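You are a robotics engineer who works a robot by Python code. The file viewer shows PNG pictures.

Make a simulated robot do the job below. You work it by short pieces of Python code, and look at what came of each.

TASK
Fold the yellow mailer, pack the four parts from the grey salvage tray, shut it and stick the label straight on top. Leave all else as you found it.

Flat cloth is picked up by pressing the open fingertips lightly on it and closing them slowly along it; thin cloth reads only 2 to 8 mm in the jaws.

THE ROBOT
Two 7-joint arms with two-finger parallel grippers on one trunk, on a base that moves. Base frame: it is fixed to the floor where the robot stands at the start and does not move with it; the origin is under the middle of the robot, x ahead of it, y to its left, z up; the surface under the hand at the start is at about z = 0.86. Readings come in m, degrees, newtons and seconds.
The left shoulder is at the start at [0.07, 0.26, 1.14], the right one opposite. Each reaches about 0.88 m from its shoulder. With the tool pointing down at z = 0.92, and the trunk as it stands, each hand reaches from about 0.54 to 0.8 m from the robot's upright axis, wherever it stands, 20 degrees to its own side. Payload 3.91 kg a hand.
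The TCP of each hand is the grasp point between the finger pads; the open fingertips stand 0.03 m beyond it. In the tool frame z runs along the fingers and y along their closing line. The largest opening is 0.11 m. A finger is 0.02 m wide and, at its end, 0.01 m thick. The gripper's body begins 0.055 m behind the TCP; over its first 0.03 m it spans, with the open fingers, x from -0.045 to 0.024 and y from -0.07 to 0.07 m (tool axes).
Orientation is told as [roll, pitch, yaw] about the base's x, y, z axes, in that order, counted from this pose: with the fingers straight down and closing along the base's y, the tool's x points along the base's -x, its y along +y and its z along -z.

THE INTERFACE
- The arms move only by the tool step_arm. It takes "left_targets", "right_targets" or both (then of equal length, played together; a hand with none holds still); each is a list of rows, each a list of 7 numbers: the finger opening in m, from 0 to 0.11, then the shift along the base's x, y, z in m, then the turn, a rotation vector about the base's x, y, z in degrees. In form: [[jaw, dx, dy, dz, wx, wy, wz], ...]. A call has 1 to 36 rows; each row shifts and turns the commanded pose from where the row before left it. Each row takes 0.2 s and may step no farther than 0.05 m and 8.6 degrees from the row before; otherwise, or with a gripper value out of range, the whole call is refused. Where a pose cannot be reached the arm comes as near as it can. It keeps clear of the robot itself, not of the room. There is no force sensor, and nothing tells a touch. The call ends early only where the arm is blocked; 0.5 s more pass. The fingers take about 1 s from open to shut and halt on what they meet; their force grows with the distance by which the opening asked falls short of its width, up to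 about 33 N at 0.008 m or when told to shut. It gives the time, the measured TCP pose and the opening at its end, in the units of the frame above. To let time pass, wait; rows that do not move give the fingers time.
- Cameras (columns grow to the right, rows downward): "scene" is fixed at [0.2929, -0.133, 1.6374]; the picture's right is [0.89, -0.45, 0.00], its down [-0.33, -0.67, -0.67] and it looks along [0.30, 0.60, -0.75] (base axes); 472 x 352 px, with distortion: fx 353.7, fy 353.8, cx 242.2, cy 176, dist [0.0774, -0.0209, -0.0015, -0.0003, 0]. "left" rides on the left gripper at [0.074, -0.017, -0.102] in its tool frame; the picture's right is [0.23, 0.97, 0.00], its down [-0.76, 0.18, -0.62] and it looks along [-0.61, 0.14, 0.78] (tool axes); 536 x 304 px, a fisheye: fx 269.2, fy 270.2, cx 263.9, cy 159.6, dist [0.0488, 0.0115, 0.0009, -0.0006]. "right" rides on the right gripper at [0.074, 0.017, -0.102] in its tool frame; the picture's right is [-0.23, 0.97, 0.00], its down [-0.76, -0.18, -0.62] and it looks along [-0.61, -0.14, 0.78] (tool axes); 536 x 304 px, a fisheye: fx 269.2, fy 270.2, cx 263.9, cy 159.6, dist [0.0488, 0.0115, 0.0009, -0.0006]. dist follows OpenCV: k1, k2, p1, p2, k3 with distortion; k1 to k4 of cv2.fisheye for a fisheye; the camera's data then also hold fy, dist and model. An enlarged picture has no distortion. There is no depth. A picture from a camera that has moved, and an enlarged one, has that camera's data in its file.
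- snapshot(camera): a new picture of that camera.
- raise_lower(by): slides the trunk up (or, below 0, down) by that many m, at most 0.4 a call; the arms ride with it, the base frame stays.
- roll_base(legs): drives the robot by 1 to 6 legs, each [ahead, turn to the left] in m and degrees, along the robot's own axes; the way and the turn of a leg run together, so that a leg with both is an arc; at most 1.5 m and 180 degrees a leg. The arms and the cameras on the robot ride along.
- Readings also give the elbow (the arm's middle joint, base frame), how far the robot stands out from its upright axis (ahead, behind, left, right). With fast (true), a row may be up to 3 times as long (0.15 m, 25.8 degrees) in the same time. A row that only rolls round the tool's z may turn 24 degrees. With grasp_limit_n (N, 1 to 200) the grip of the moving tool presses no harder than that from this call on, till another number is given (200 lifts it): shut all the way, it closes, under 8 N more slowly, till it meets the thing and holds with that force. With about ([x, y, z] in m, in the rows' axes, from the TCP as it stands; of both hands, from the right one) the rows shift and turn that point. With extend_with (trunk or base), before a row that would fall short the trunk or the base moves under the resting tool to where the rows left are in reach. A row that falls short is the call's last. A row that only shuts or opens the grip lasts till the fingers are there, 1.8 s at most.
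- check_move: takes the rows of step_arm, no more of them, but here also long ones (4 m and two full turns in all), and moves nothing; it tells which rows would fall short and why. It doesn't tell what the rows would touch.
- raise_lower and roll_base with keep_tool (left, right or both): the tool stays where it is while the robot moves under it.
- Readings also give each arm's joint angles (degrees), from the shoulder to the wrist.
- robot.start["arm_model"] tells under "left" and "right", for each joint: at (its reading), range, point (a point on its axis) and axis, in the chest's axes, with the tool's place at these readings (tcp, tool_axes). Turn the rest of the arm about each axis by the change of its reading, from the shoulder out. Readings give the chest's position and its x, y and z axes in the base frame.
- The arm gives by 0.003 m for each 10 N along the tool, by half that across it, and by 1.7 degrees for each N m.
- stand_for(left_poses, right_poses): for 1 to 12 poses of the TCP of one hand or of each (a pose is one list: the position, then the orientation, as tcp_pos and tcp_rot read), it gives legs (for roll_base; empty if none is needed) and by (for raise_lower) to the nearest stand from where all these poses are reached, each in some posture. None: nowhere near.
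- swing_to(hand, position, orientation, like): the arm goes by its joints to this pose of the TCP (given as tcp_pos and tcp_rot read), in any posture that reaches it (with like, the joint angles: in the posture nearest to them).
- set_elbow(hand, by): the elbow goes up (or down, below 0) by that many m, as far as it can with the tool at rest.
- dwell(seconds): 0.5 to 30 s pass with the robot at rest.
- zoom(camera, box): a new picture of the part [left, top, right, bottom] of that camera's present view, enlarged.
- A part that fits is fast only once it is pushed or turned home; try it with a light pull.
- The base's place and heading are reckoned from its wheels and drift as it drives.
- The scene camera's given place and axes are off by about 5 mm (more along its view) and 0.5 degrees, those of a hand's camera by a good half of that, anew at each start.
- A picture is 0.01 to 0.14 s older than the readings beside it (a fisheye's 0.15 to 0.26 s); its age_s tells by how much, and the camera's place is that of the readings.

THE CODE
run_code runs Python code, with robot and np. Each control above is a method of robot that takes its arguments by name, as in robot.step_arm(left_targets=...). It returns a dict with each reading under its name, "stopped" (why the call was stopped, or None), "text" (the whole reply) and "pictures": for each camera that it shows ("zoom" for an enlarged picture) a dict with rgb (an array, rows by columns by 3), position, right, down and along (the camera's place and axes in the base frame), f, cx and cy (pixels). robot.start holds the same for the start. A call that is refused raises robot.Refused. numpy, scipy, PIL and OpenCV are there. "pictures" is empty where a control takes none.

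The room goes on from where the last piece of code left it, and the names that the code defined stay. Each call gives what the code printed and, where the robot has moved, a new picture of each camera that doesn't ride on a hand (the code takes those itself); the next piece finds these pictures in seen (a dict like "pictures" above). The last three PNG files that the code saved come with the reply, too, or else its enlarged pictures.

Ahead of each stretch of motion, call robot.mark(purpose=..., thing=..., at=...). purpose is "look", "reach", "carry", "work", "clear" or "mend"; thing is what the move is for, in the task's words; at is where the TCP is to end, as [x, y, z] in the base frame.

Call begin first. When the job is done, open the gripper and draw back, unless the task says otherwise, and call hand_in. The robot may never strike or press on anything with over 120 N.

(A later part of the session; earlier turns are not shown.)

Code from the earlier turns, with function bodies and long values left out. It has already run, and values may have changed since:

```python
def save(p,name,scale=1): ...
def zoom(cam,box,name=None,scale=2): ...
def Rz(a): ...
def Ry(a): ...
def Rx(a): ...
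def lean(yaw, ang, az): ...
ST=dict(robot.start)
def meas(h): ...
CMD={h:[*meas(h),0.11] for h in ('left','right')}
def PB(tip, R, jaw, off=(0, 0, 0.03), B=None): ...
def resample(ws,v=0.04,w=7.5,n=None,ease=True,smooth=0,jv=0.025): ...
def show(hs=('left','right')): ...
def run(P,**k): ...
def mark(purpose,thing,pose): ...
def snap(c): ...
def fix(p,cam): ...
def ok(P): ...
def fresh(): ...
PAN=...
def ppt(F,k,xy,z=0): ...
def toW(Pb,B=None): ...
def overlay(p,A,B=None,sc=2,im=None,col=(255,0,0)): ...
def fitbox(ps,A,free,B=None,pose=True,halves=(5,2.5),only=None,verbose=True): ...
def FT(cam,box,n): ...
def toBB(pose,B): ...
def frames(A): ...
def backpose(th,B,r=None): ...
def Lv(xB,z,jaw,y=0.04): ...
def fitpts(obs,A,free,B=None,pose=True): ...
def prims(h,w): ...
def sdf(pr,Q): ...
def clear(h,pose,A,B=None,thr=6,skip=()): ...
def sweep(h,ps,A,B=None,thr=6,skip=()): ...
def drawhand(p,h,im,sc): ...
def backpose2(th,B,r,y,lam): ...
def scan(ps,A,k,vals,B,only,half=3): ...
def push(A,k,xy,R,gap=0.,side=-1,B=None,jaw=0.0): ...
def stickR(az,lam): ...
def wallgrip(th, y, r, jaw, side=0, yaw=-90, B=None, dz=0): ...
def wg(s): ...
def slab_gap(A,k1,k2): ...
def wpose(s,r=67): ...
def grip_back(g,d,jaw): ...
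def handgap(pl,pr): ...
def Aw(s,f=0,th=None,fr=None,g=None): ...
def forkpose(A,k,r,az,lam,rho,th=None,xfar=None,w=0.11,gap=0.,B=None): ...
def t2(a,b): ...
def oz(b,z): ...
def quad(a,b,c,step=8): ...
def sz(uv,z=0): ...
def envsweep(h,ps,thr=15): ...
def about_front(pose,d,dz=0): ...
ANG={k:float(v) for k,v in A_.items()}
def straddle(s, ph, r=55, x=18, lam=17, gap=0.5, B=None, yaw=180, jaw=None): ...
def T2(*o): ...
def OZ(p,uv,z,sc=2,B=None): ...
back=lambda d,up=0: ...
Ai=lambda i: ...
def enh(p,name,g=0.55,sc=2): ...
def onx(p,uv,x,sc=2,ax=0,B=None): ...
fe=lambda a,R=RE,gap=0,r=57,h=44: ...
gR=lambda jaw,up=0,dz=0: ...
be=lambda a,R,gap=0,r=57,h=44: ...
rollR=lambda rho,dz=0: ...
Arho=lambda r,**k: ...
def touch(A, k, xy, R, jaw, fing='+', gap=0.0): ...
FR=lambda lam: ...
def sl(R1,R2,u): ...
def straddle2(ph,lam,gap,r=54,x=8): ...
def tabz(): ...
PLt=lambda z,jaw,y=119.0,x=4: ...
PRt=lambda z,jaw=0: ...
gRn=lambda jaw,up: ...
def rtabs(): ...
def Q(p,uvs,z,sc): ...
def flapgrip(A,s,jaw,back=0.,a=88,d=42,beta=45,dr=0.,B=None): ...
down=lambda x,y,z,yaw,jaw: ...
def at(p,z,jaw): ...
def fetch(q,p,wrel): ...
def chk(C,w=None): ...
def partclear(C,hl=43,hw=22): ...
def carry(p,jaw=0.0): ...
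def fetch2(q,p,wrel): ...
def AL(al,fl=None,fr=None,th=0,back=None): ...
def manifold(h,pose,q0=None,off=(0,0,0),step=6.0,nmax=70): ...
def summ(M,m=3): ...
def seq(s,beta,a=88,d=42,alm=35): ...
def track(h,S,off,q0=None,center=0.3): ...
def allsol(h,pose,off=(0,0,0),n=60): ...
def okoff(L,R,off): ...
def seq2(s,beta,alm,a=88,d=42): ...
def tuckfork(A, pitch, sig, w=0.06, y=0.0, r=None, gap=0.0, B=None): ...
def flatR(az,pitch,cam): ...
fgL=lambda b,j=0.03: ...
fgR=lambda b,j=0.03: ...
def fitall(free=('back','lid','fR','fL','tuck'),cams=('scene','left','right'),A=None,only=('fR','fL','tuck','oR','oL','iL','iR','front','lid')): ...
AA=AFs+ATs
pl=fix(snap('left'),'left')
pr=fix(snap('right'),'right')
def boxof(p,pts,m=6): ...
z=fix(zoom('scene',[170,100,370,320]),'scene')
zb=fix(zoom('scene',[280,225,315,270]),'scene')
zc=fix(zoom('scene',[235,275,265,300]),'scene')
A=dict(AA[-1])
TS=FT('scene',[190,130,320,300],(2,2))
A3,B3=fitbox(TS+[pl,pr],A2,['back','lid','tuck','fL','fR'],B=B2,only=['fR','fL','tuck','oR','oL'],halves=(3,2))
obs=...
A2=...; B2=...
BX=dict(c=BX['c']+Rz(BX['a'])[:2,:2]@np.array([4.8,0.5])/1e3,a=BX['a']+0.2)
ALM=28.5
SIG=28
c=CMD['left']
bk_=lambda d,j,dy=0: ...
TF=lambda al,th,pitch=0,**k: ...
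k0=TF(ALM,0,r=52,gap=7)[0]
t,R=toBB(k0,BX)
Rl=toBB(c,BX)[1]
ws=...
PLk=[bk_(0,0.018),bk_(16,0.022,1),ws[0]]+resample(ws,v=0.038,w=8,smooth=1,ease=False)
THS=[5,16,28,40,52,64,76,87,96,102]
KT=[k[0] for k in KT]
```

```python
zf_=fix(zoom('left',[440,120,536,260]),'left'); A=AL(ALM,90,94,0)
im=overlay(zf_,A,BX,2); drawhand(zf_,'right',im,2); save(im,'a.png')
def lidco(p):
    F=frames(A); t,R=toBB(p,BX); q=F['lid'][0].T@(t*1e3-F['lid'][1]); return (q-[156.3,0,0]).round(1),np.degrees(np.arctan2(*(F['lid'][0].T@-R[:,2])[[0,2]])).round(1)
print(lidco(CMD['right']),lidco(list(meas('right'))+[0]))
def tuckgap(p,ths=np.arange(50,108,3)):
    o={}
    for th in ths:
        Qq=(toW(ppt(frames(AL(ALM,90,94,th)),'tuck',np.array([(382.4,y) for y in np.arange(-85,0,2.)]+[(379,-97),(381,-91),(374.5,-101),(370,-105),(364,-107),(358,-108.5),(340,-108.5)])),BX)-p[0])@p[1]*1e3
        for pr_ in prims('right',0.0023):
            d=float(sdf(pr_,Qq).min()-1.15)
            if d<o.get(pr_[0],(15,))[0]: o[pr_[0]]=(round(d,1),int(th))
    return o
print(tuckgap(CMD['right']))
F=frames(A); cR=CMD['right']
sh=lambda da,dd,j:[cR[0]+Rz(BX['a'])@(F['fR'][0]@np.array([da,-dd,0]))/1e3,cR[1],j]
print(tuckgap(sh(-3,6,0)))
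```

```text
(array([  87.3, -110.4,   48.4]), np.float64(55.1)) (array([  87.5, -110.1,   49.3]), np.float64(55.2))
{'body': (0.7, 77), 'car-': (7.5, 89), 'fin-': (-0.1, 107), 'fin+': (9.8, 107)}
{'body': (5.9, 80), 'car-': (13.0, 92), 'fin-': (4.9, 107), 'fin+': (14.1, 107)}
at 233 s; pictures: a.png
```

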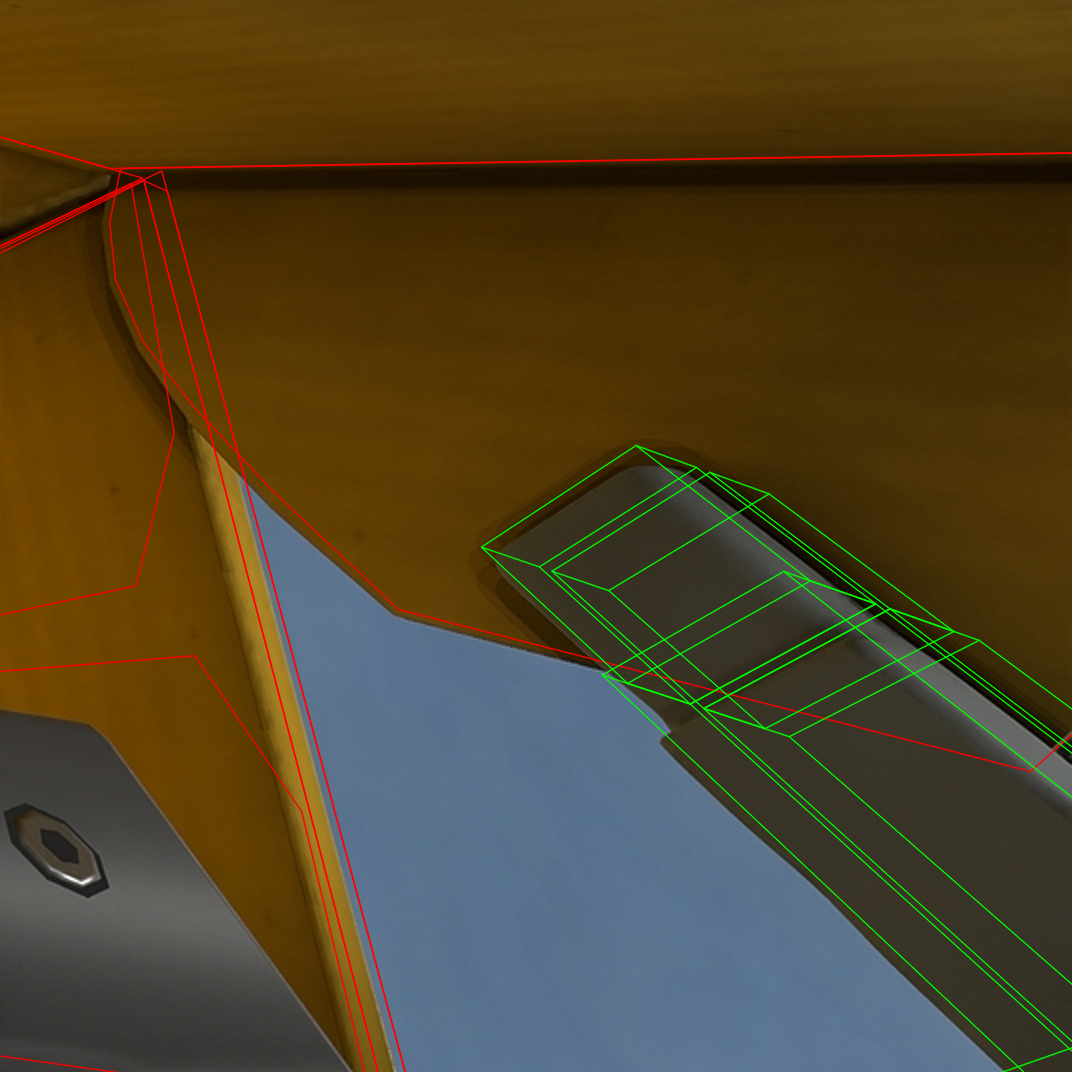

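```python
print(tuckgap(sh(-2.5,5.5,0)))
RG=[sh(0,0,0.008),sh(-2.5,5.5,0.008),sh(-2.5,5.5,0.0)]
c=CMD['left']; tl,Rl=toBB(c,BX); ua=F['fL'][0][:,0]; ud=F['fL'][0][:,1]
ex=lambda da,dd,pit,j,dy=0:PB(tl+(ua*da+ud*dd+[0,dy,0])/1e3,Ry(pit)@Rl,j)
e0=[ex(0,0,0,0.018),ex(12,1,4,0.022,1),ex(32,5,11,0.024,2),ex(52,12,18,0.026,3)]
t,R=toBB(k0,BX); R1_=toBB(e0[-1],BX)[1]
ws=[e0[-1],PB([-0.050,0.150,0.222],sl(R1_,R,0.25),0.032),PB([-0.018,0.172,0.268],sl(R1_,R,0.55),0.05),PB([0.022,0.125,0.288],sl(R1_,R,0.85),0.06),PB([t[0]+0.006,0.040,t[2]+0.010],R,0.06),k0]
PLk=e0+resample(ws,v=0.038,w=8,smooth=1,ease=False)
print([(toBB(p_,BX)[0]*1e3).round().astype(int).tolist() for p_ in PLk])
sweep('left',PLk,AL(ALM,90,94,0),thr=8); print([handgap(p_,RG[-1])[0] for p_ in PLk])
print(len(PLk),ok({'left':[list(c)]*3+PLk+KT,'right':RG+[RG[-1]]*(len(PLk)+len(KT))}))
```

```text
{'body': (5.5, 80), 'car-': (12.6, 92), 'fin-': (4.3, 107), 'fin+': (13.8, 107)}
[[-4, 109, 131], [-10, 110, 141], [-24, 111, 157], [-39, 112, 171], [-42, 125, 188], [-46, 137, 204], [-47, 147, 220], [-41, 155, 233], [-33, 161, 246], [-24, 166, 258], [-15, 165, 268], [-5, 156, 275], [6, 143, 280], [16, 128, 284], [24, 103, 284], [29, 71, 279], [31, 35, 273], [28, 0, 265]]
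   0 {'tip-/fL': 3, 'fin-/fL': 3}
   1 {'tip-/fL': 6, 'fin-/fL': 6}
   17 {'tip+/tuck': 6}
[67, 69, 72, 74, 98, 125, 150, 172, 181, 190, 195, 193, 189, 183, 169, 148, 125, 103]
18 True
at 233 s; pictures: scene
```

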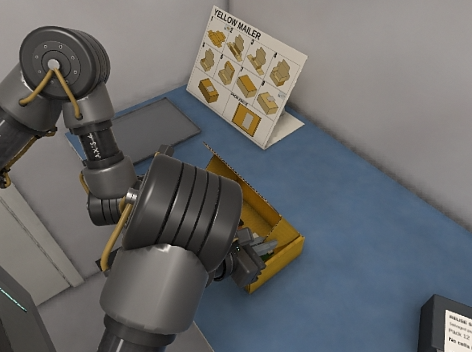

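```python
mark('reach','right lid flap of the yellow mailer',RG[-1])
r=run({'right':RG})
if not r.get('stopped') and ST['right_gripper_width']<0.0035 and ST['right_gripper_width']>0.001:
    mark('reach','tuck of the yellow mailer',k0); r=run({'left':PLk})
fresh(); show()
A=AL(ALM,90,94,0)
z=fix(zoom('scene',[170,100,370,320]),'scene'); save(overlay(z,A,BX,2.5),'o.png')
pl=fix(snap('left'),'left'); pr=fix(snap('right'),'right')
save(overlay(pl,A,BX,2),'left.png'); save(overlay(pr,A,BX,2),'right.png')
```

```text
r tipB [ -10.3 -109.5  126.6] zB [ 0.89 -0.04 -0.45] err [-2.1  0.4  0.3] 0.4 jaw 0.0022 q [132, -18, -132, 129, -77, -35, 64] el [-0.22 -0.17  1.34]
l tipB [ 28.9   1.5 264.7] zB [-0.   -0.48 -0.88] err [0.9 1.7 0.1] 0.5 jaw 0.0591 q [131, 12, -121, 73, -44, 56, -98] el [-0.21  0.27  1.36]
l tipB [ 28.9   3.3 263.9] zB [-0.   -0.47 -0.88] err [ 1.   3.5 -0.7] 0.3 jaw 0.0591 q [131, 12, -121, 73, -44, 56, -98] el [-0.21  0.27  1.36]
r tipB [ -10.3 -110.7  126.5] zB [ 0.89 -0.04 -0.45] err [-2.  -0.6  0.2] 0.1 jaw 0.002 q [132, -18, -132, 129, -77, -34, 64] el [-0.22 -0.16  1.34]
at 239 s; pictures: scene, o.png, left.png, right.png
```

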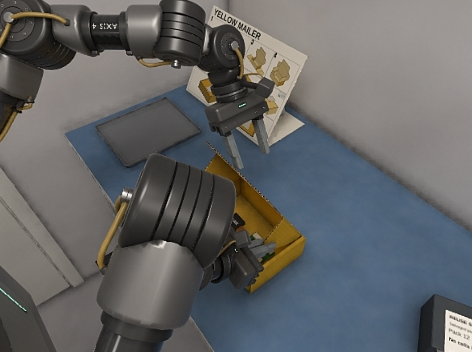

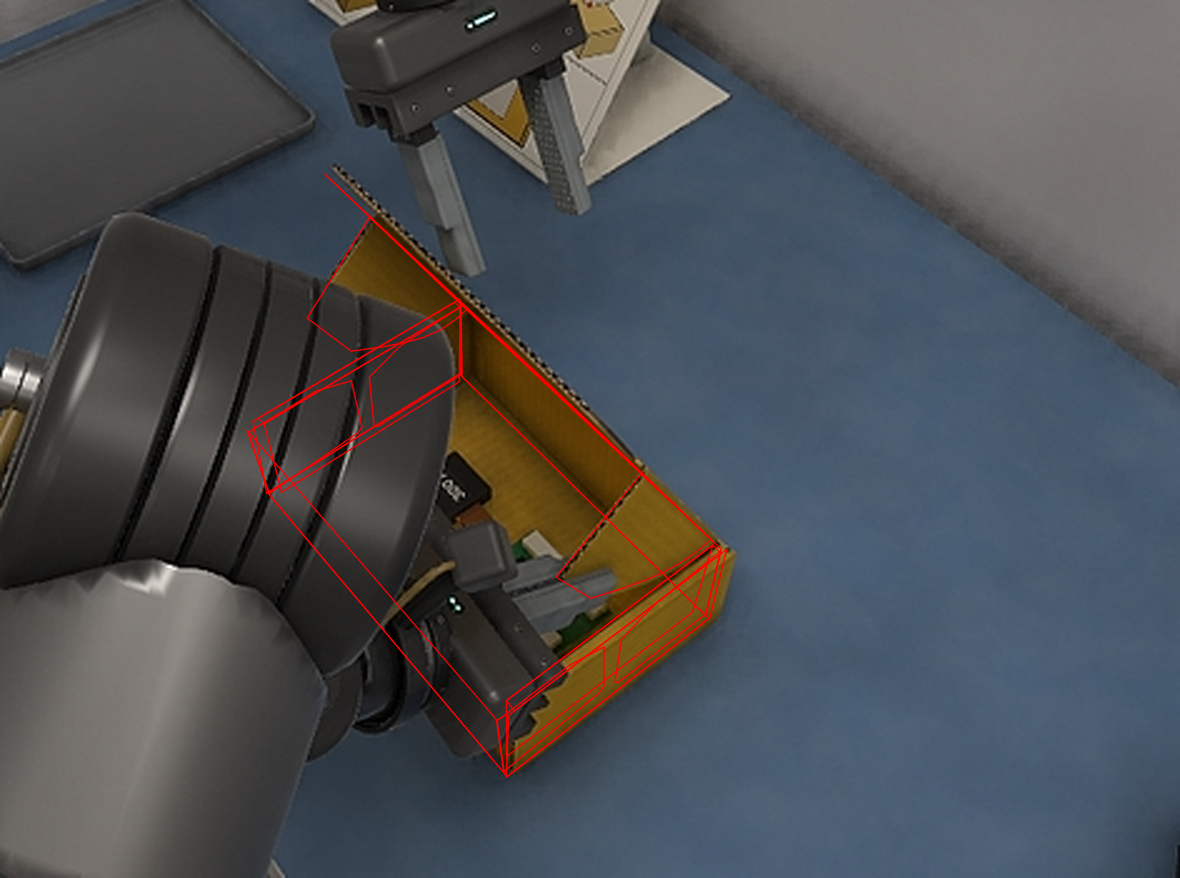

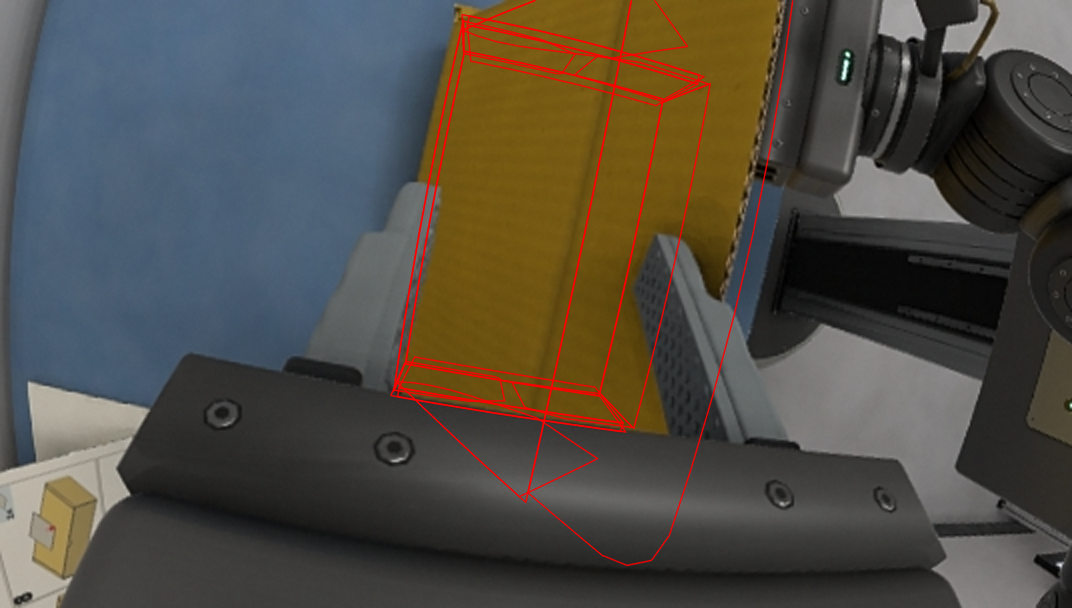

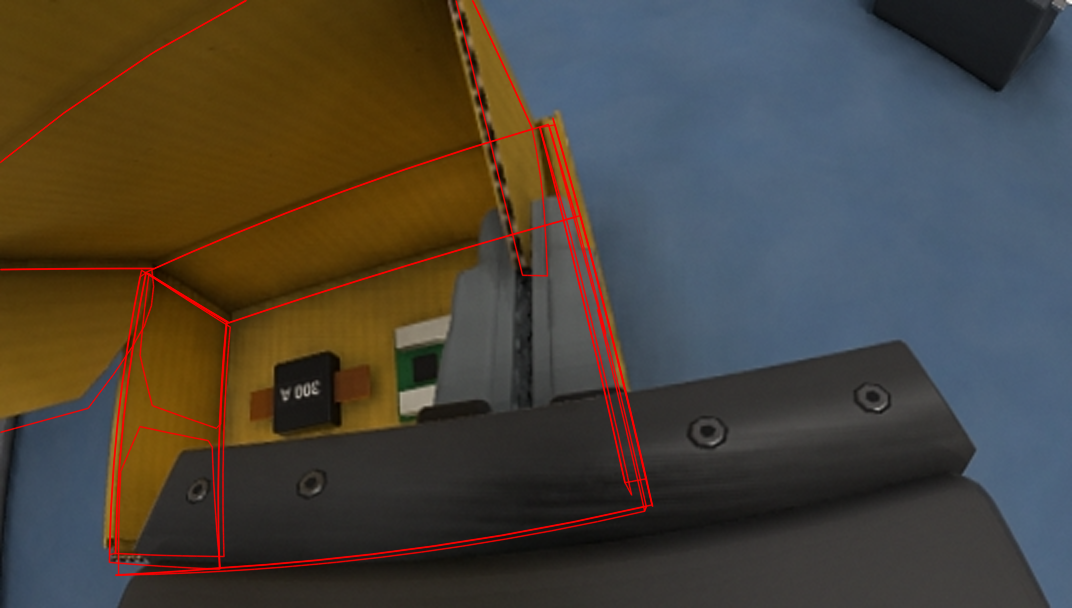

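```python
zb=fix(zoom('scene',[280,225,315,270]),'scene'); zc=fix(zoom('scene',[235,275,265,300]),'scene')
TS=FT('scene',[190,130,320,300],(2,2)); TLx=FT('left',[200,0,420,200],(2,2)); TRx=FT('right',[0,0,330,280],(2,2))
A3,B3=fitbox(TS+TLx+TRx,AL(27.3,89,94,0),['lid','tuck','fL','fR','pitch'],B=BX,only=['fR','fL','tuck','oR','oL'],halves=(3.5,2))
A4,B4=fitbox(TS+TLx+TRx,dict(A3,pitch=0),['lid','tuck','fL','fR'],B=B3,only=['fR','fL','tuck','oR','oL'],halves=(3,2))
save(overlay(zb,A4,B4,2),'a.png'); save(np.vstack([overlay(pl,A4,B4,1.6),overlay(pr,A4,B4,1.6)]),'hands.png')
```

```text
pose vs BX [6.  0.2] -0.35 {'lid': np.float64(28.4), 'tuck': np.float64(0.5), 'fL': np.float64(85.4), 'fR': np.float64(93.6), 'pitch': np.float64(-0.2)}
   n/res {'fL': (12, 0.1), 'fR': (9, 0.0), 'oR': (6, 0.3), 'tuck': (4, 0.1)}
pose vs BX [6.7 0.6] -0.47 {'lid': np.float64(29.2), 'tuck': np.float64(0.0), 'fL': np.float64(84.6), 'fR': np.float64(93.0)}
   n/res {'fL': (12, 0.2), 'fR': (15, 0.1), 'oR': (11, 0.1), 'tuck': (5, 0.1)}
at 239 s; pictures: a.png, hands.png
```

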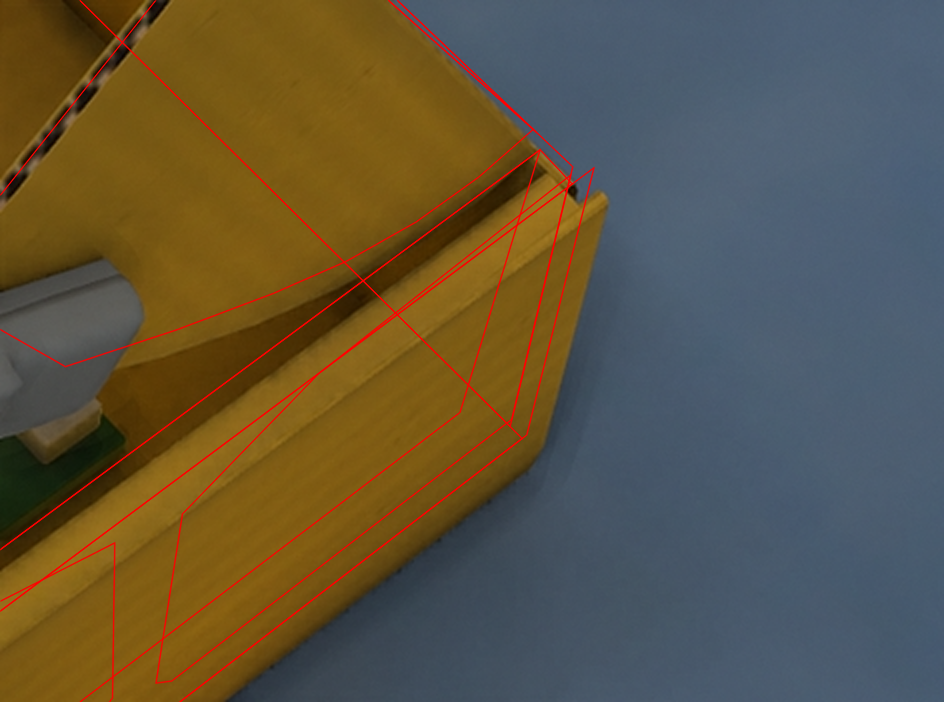

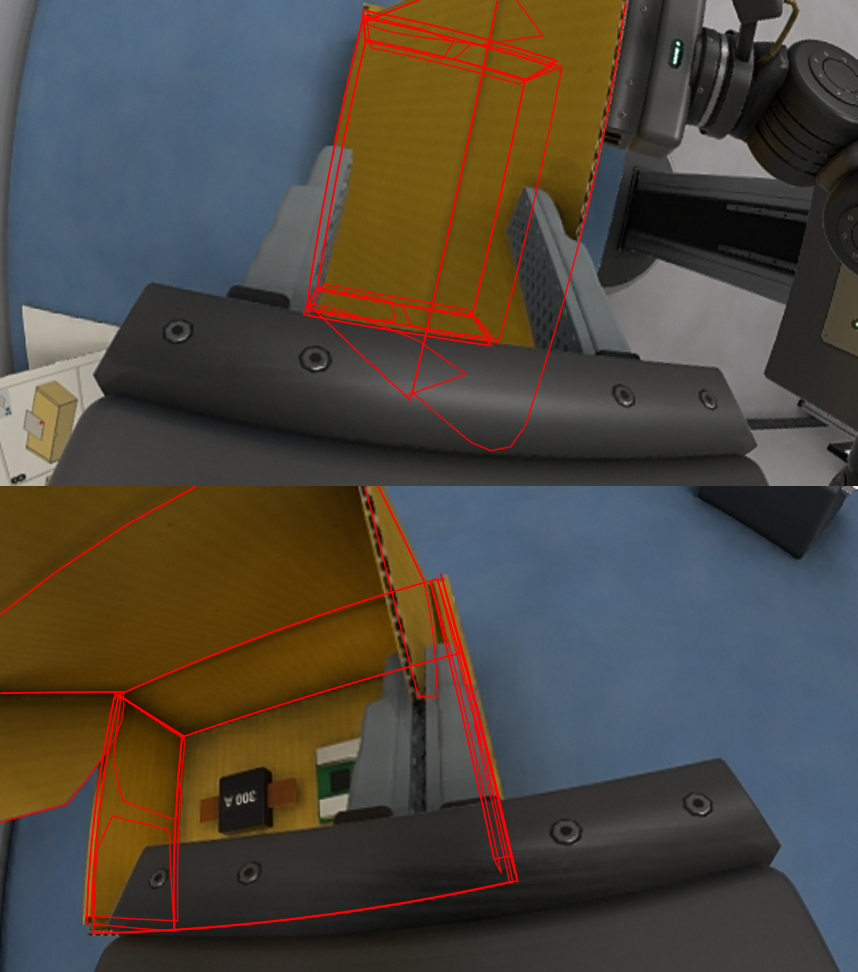

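```python
save(zc,'b.png',2)
obs=[(zb,2,'back',(156.3,-120.8),(574,193)),(zb,2,'oR',(81,-201.0),(604,201)),(zb,2,'oR',(81,-123.5),(538,459)),
 (z,2.5,'fL',(304.8,113.3),(372,215)),(z,2.5,'fR',(304.8,-113.3),(641,472)),(z,2.5,'oR',(-81,-123.5),(508,777)),
 (pr,2,'oR',(81,-201.0),(557,114)),(pr,2,'back',(155.2,112.3),(146,268)),(pr,2,'base',(78.8,114.5),(230,318)),(pr,2,'oL',(-81,201),(106,546)),(pl,2,'oR',(81,-201),(457,7))]
A2,B2=fitpts(obs,AL(27.5,88,94,0),['lid'],B=BX)
A3,_=fitbox(TLx,A2,['lid'],B=B2,pose=False,only=['tuck'],halves=(4,2))
save(np.vstack([overlay(pl,A3,B2,1.6),overlay(pr,A3,B2,1.6)]),'hands.png'); save(overlay(zc,A3,B2,2),'b.png'); save(overlay(zb,A3,B2,2),'a.png')
```

```text
pts: pose vs BX [ 3.6 -1. ] -0.49 {'lid': 29.1} [1.8 3.2 3.1 1.6 1.8 1.6 0.9 9.  5.7 3.6 2.8]
pose vs BX [ 3.6 -1. ] -0.49 {'lid': np.float64(27.9)}
   n/res {'tuck': (3, 0.2)}
at 239 s; pictures: hands.png, b.png, a.png
```

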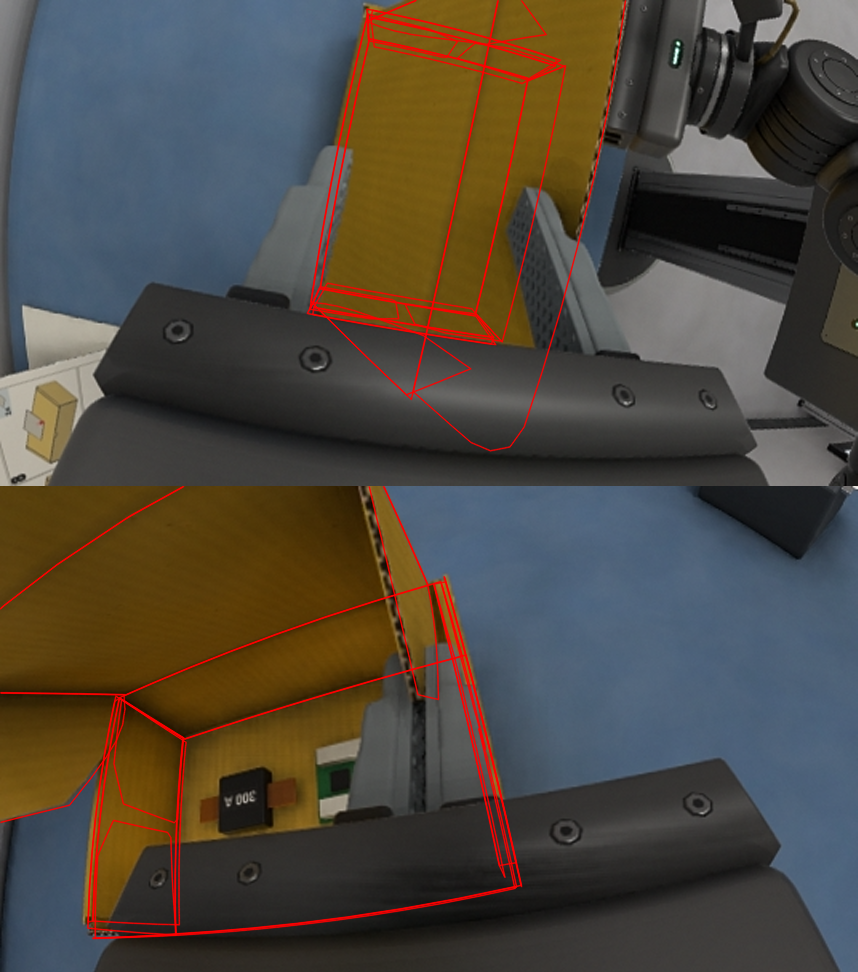

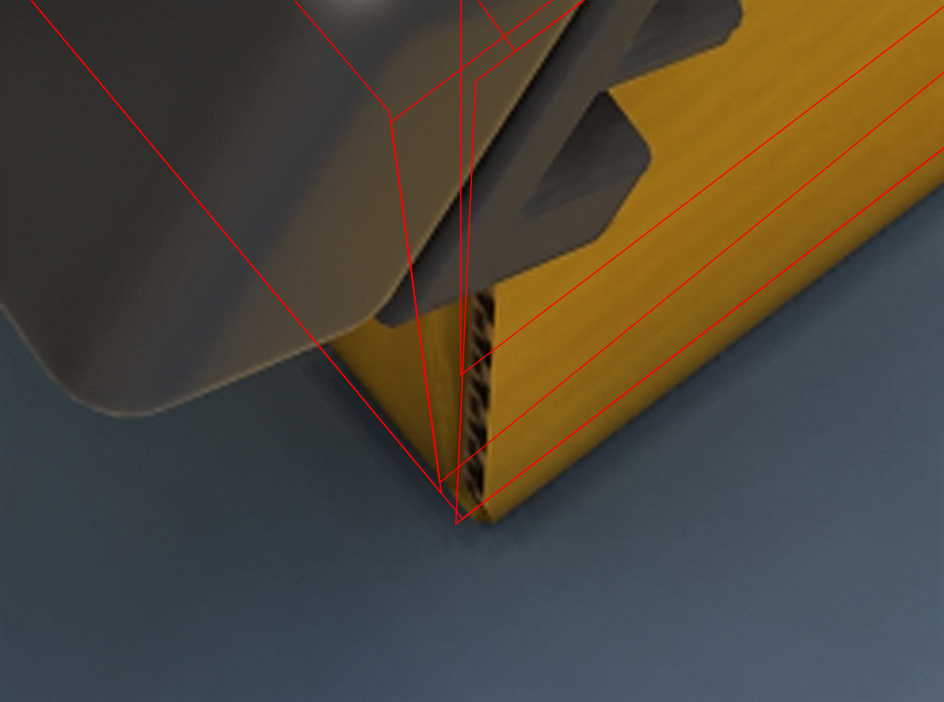

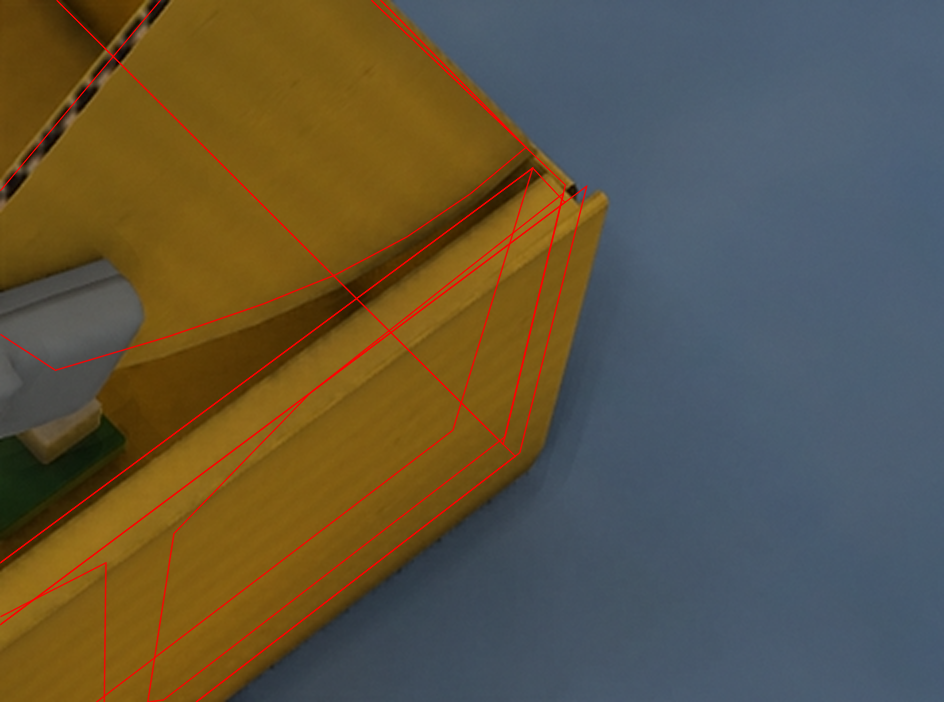

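```python
BX=dict(c=BX['c']+Rz(BX['a'])[:2,:2]@np.array([3.6,-1.5])/1e3,a=BX['a']-0.6); BOX=BX
THS=[5,16,28,40,52,64,76,87,95]
KT=[TF(ALM,th,r=r_) for th,r_ in zip(THS,[52,52,52,52,52,52,52,52,53])]; print(KT[-1][1]); KT=[k[0] for k in KT]
mark('work','tuck of the yellow mailer',KT[-1])
r=run({'left':KT})
fresh(); show()
A=AL(ALM,88,94,95)
z=fix(zoom('scene',[170,100,370,320]),'scene'); save(overlay(z,A,BX,2.5),'o.png')
pl=fix(snap('left'),'left'); pr=fix(snap('right'),'right')
save(overlay(pl,A,BX,2),'left.png'); save(overlay(pr,A,BX,2),'right.png')
```

```text
{'r': 52, 'p': 32, 'rear': 0.7}
l tipB [ -7.6   1.7 191.4] zB [-0.   -0.48 -0.88] err [-0.5  2.   2.6] 0.5 jaw 0.0593 q [126, 18, -117, 88, -42, 42, -94] el [-0.21  0.31  1.32]
l tipB [ -7.3   2.9 191.5] zB [-0.   -0.48 -0.88] err [-0.2  3.1  2.7] 0.5 jaw 0.0593 q [126, 18, -117, 88, -42, 42, -94] el [-0.21  0.31  1.32]
r tipB [ -12.  -110.8  124.7] zB [ 0.89 -0.03 -0.45] err [-1.3 -2.2 -1.6] 0.3 jaw 0.002 q [132, -17, -132, 129, -77, -35, 64] el [-0.22 -0.17  1.34]
at 241 s; pictures: scene, o.png, left.png, right.png
```

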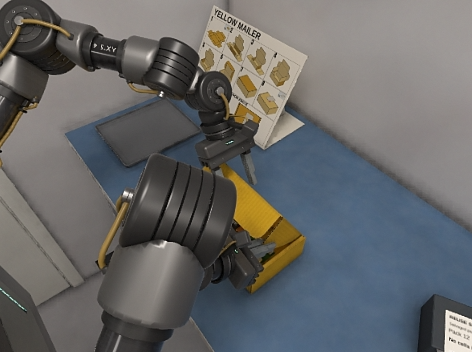

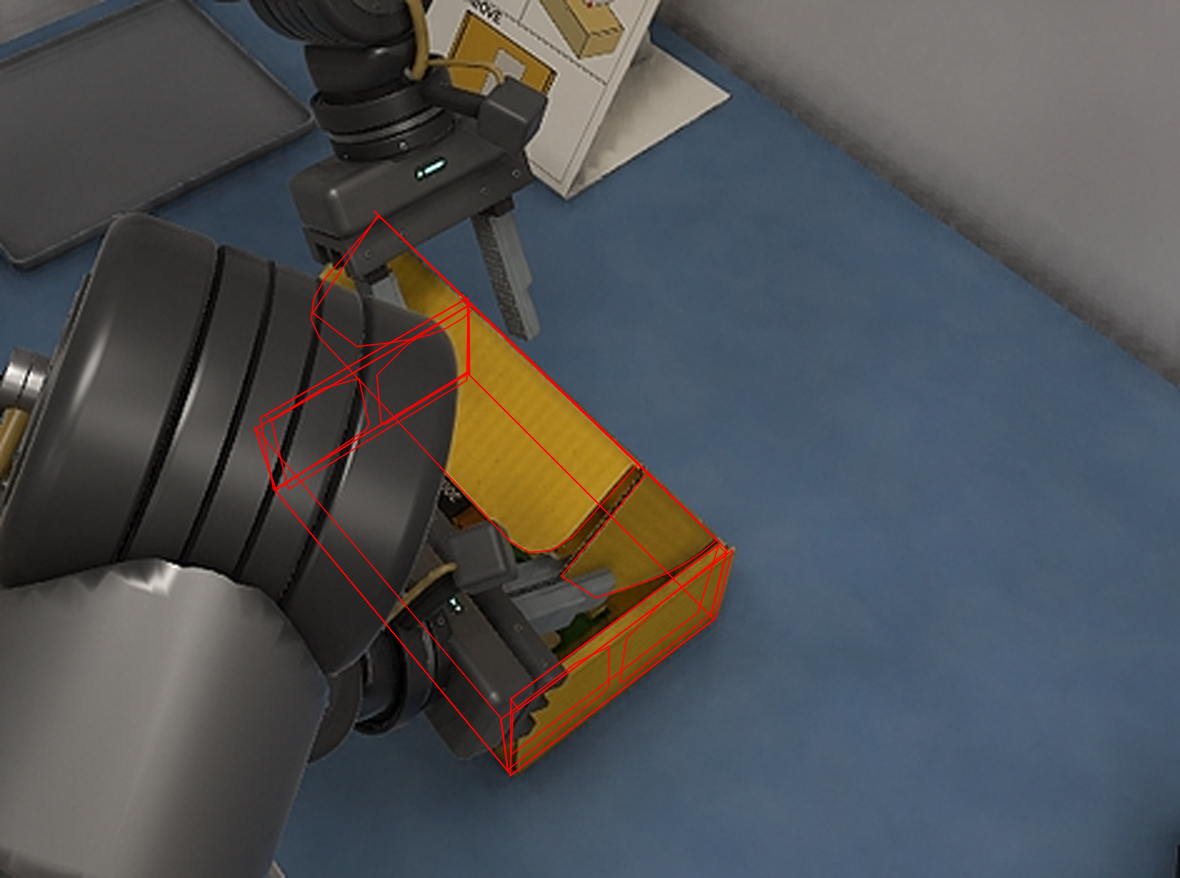

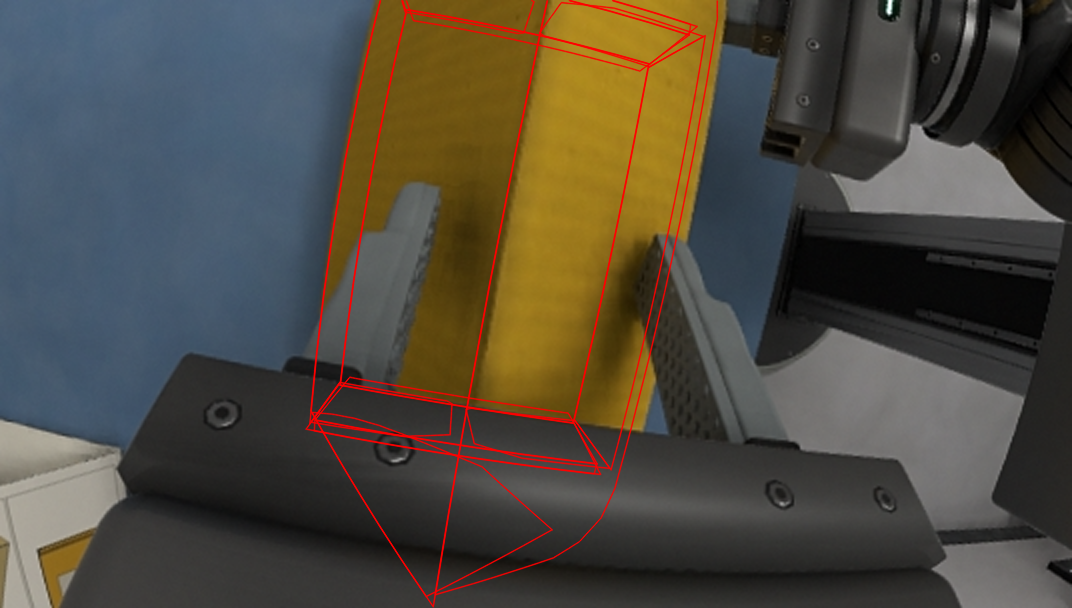

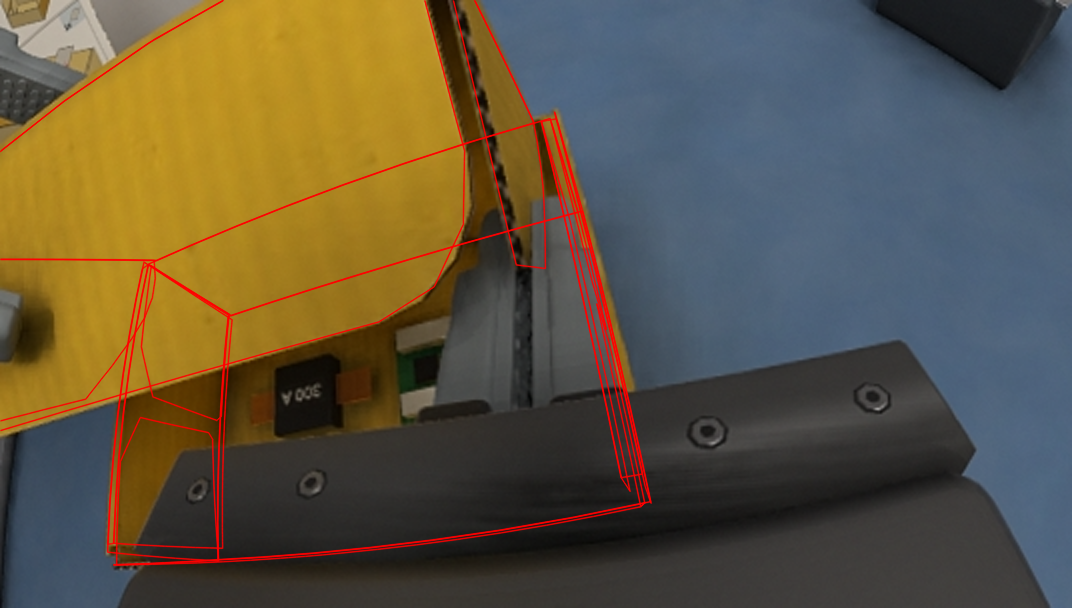

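```python
A=AL(ALM,88,91,95); F=frames(A); cR=CMD['right']; tr,Rr=toBB(cR,BX); print((tr*1e3).round(1))
ua=F['fR'][0][:,0]; ud=-F['fR'][0][:,1]
exR=lambda da,dd,dy,R,j:PB(tr+(ua*da+ud*dd+[0,dy,0])/1e3,R,j)
RB=Ry(10)@Rx(25)@lean(180,0,0); print(RB[:,2].round(2))
bs=PB([0.0917,-0.028,0.056],RB,0.0)
x0=[exR(0,0,-1,Rr,0.014),exR(-2,12,-2,Rz(3)@Ry(2)@Rr,0.014),exR(-4,25,-4,Rz(7)@Ry(4)@Rr,0.014)]
R1_=toBB(x0[-1],BX)[1]
ws=[x0[-1],PB([-0.036,-0.150,0.112],sl(R1_,RB,0.14),0.0),PB([0.010,-0.182,0.108],sl(R1_,RB,0.45),0.0),PB([0.085,-0.172,0.088],sl(R1_,RB,0.82),0.0),PB([0.116,-0.110,0.066],RB,0.0),PB([0.106,-0.045,0.058],RB,0.0)]
PRb=x0+resample(ws,v=0.036,w=8,smooth=1,ease=False)+[PB([0.097,-0.030,0.056],RB,0.0),bs]
print([(toBB(p_,BX)[0]*1e3).round().astype(int).tolist() for p_ in PRb])
sweep('right',PRb,A,thr=8); print([handgap(CMD['left'],p_)[0] for p_ in PRb]); envsweep('right',PRb); print(len(PRb),ok({'right':PRb}))
```

```text
[ -10.7 -108.7  126.3]
[-0.16  0.42 -0.89]
[[-11, -110, 126], [-20, -110, 119], [-31, -112, 111], [-31, -138, 111], [-24, -156, 111], [-10, -168, 109], [6, -176, 107], [25, -179, 103], [46, -177, 98], [67, -173, 92], [85, -162, 85], [101, -140, 76], [110, -110, 68], [111, -78, 62], [106, -45, 58], [97, -30, 56], [92, -28, 56]]
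   0 {'tip+/fR': 3, 'fin+/fR': 3}
   1 {'tip+/fR': 4, 'fin+/fR': 6, 'tip-/fR': 7, 'fin-/fR': 8}
   2 {'tip+/fR': 7, 'tip-/fR': 7}
   15 {'tip+/back': 6, 'tip-/back': 6}
   16 {'tip+/back': 1, 'fin+/back': 4, 'tip-/back': 2, 'fin-/back': 5, 'tip+/lid': 4, 'fin+/lid': 4, 'tip-/lid': 4, 'fin-/lid': 5}
[39, 50, 65, 80, 94, 107, 118, 124, 127, 126, 123, 114, 105, 89, 75, 62, 58]
17 True
at 241 s; pictures: scene
```

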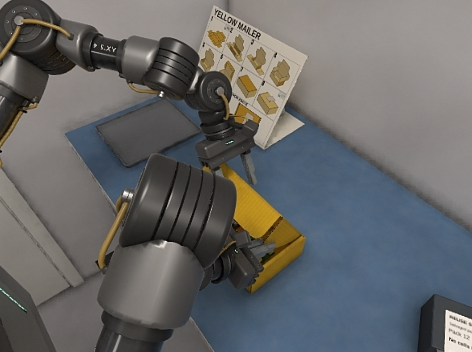

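```python
mark('reach','back wall of the yellow mailer',bs)
PRb1=PRb[:-3]+[PB([0.110,-0.050,0.058],RB,0.0)]
r=run({'right':PRb1})
fresh(); show()
z=fix(zoom('scene',[170,100,370,320]),'scene'); save(overlay(z,A,BX,2.5),'o.png')
pl=fix(snap('left'),'left'); pr=fix(snap('right'),'right')
save(overlay(pl,A,BX,2),'left.png'); save(overlay(pr,A,BX,2),'right.png')
```

```text
r tipB [107.2 -48.   59.1] zB [-0.16  0.42 -0.89] err [-2.6  2.2  1.1] 0.4 jaw 0.0 q [104, -7, -136, 34, -43, 69, -19] el [-0.13 -0.24  1.19]
l tipB [ -8.    4.2 190.4] zB [-0.   -0.48 -0.88] err [-0.9  4.4  1.6] 0.4 jaw 0.0594 q [126, 18, -117, 88, -42, 42, -94] el [-0.21  0.31  1.32]
r tipB [106.6 -48.5  58.2] zB [-0.16  0.42 -0.89] err [-3.4  1.5  0.2] 0.2 jaw 0.0 q [104, -7, -136, 34, -43, 69, -19] el [-0.13 -0.24  1.19]
at 245 s; pictures: scene, o.png, left.png, right.png
```

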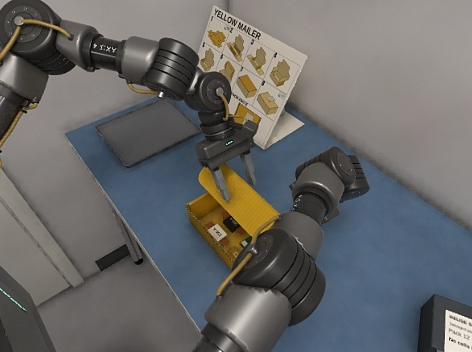

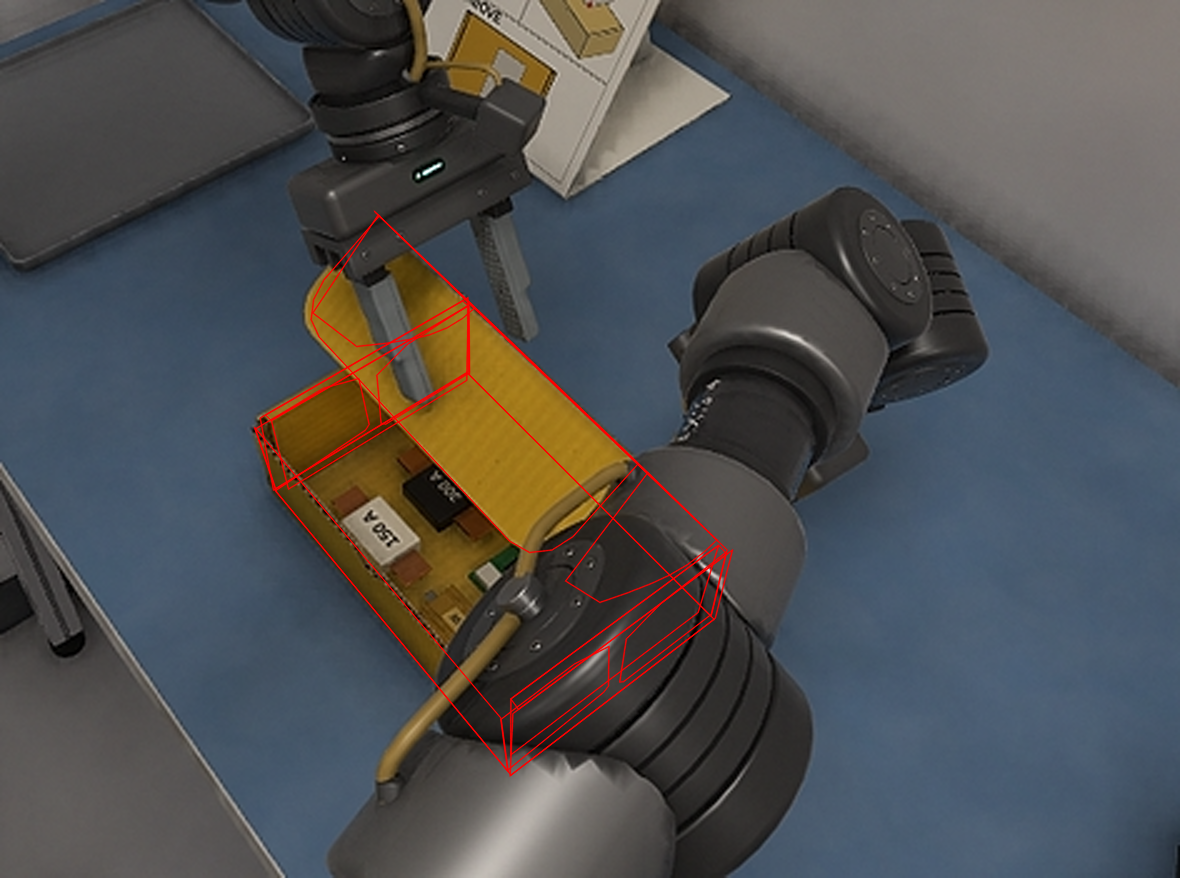

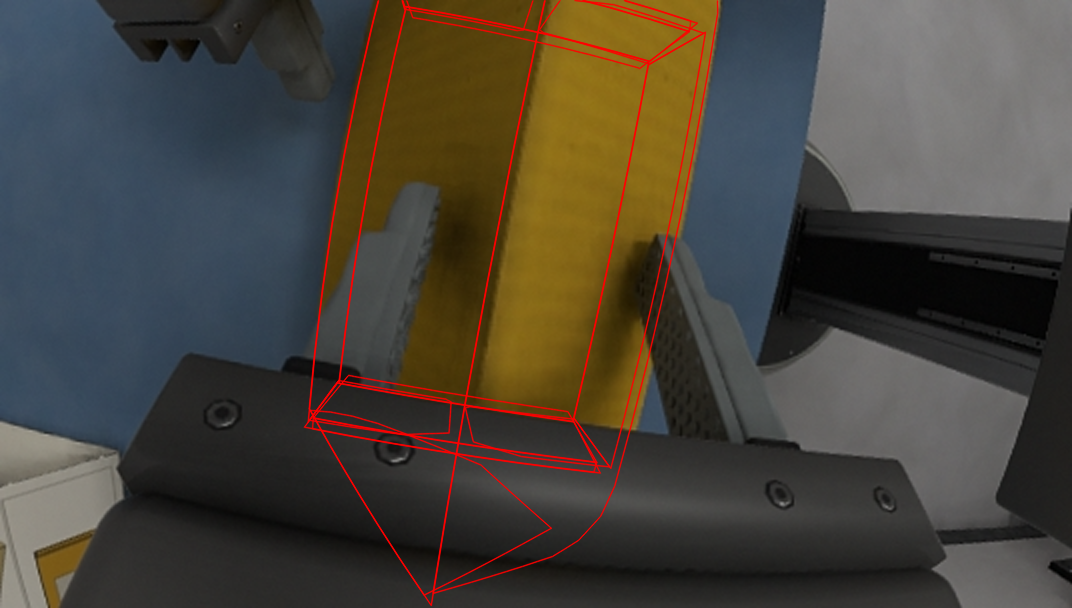

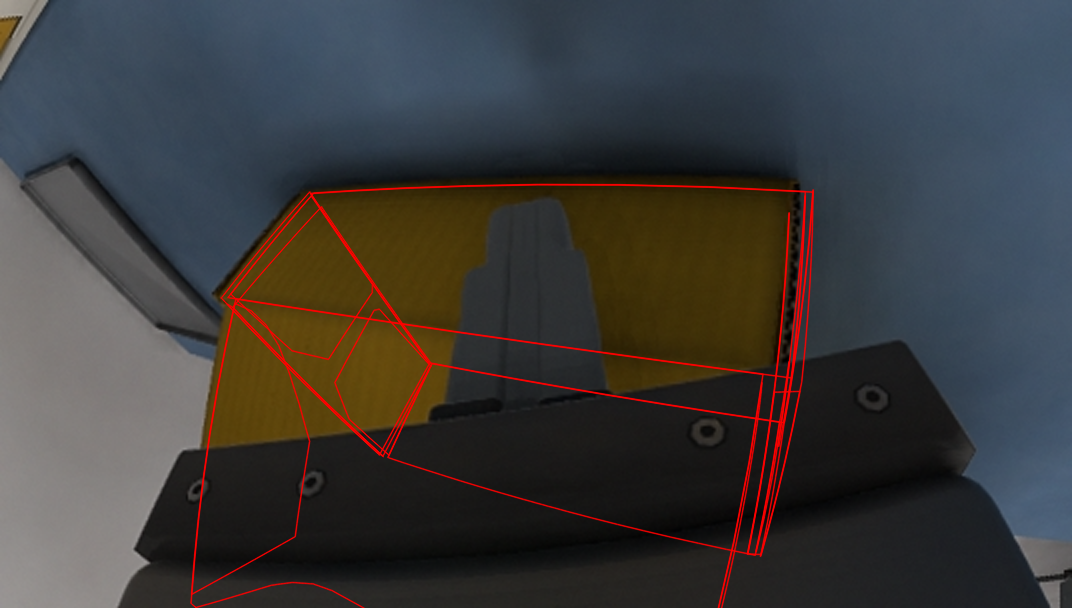

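```python
zr=fix(zoom('right',[140,70,420,200]),'right'); save(overlay(zr,A,BX,2),'a.png')
print([OZ(pr,uv,0.8).tolist() for uv in((330,188),(450,180),(560,177),(700,178),(797,182))])
zf_=fix(zoom('scene',[175,190,255,280]),'scene'); save(overlay(zf_,A,BX,2.5),'b.png')
TS=FT('scene',[175,150,290,280],(2,2)); TLx=FT('left',[200,0,420,210],(2,2))
A3,B3=fitbox(TS+TLx,A,['lid','tuck'],B=BX,pose=False,only=['tuck'],halves=(4,2))
```

```text
[[82.1, 105.2, 0.8], [83.1, 25.1, 0.8], [83.2, -28.4, 0.8], [83.4, -83.6, 0.8], [83.5, -118.0, 0.8]]
pose vs BX [-0.  0.] 0.0 {'lid': np.float64(28.3), 'tuck': np.float64(94.2)}
   n/res {'tuck': (14, 0.2)}
at 245 s; pictures: a.png, b.png
```

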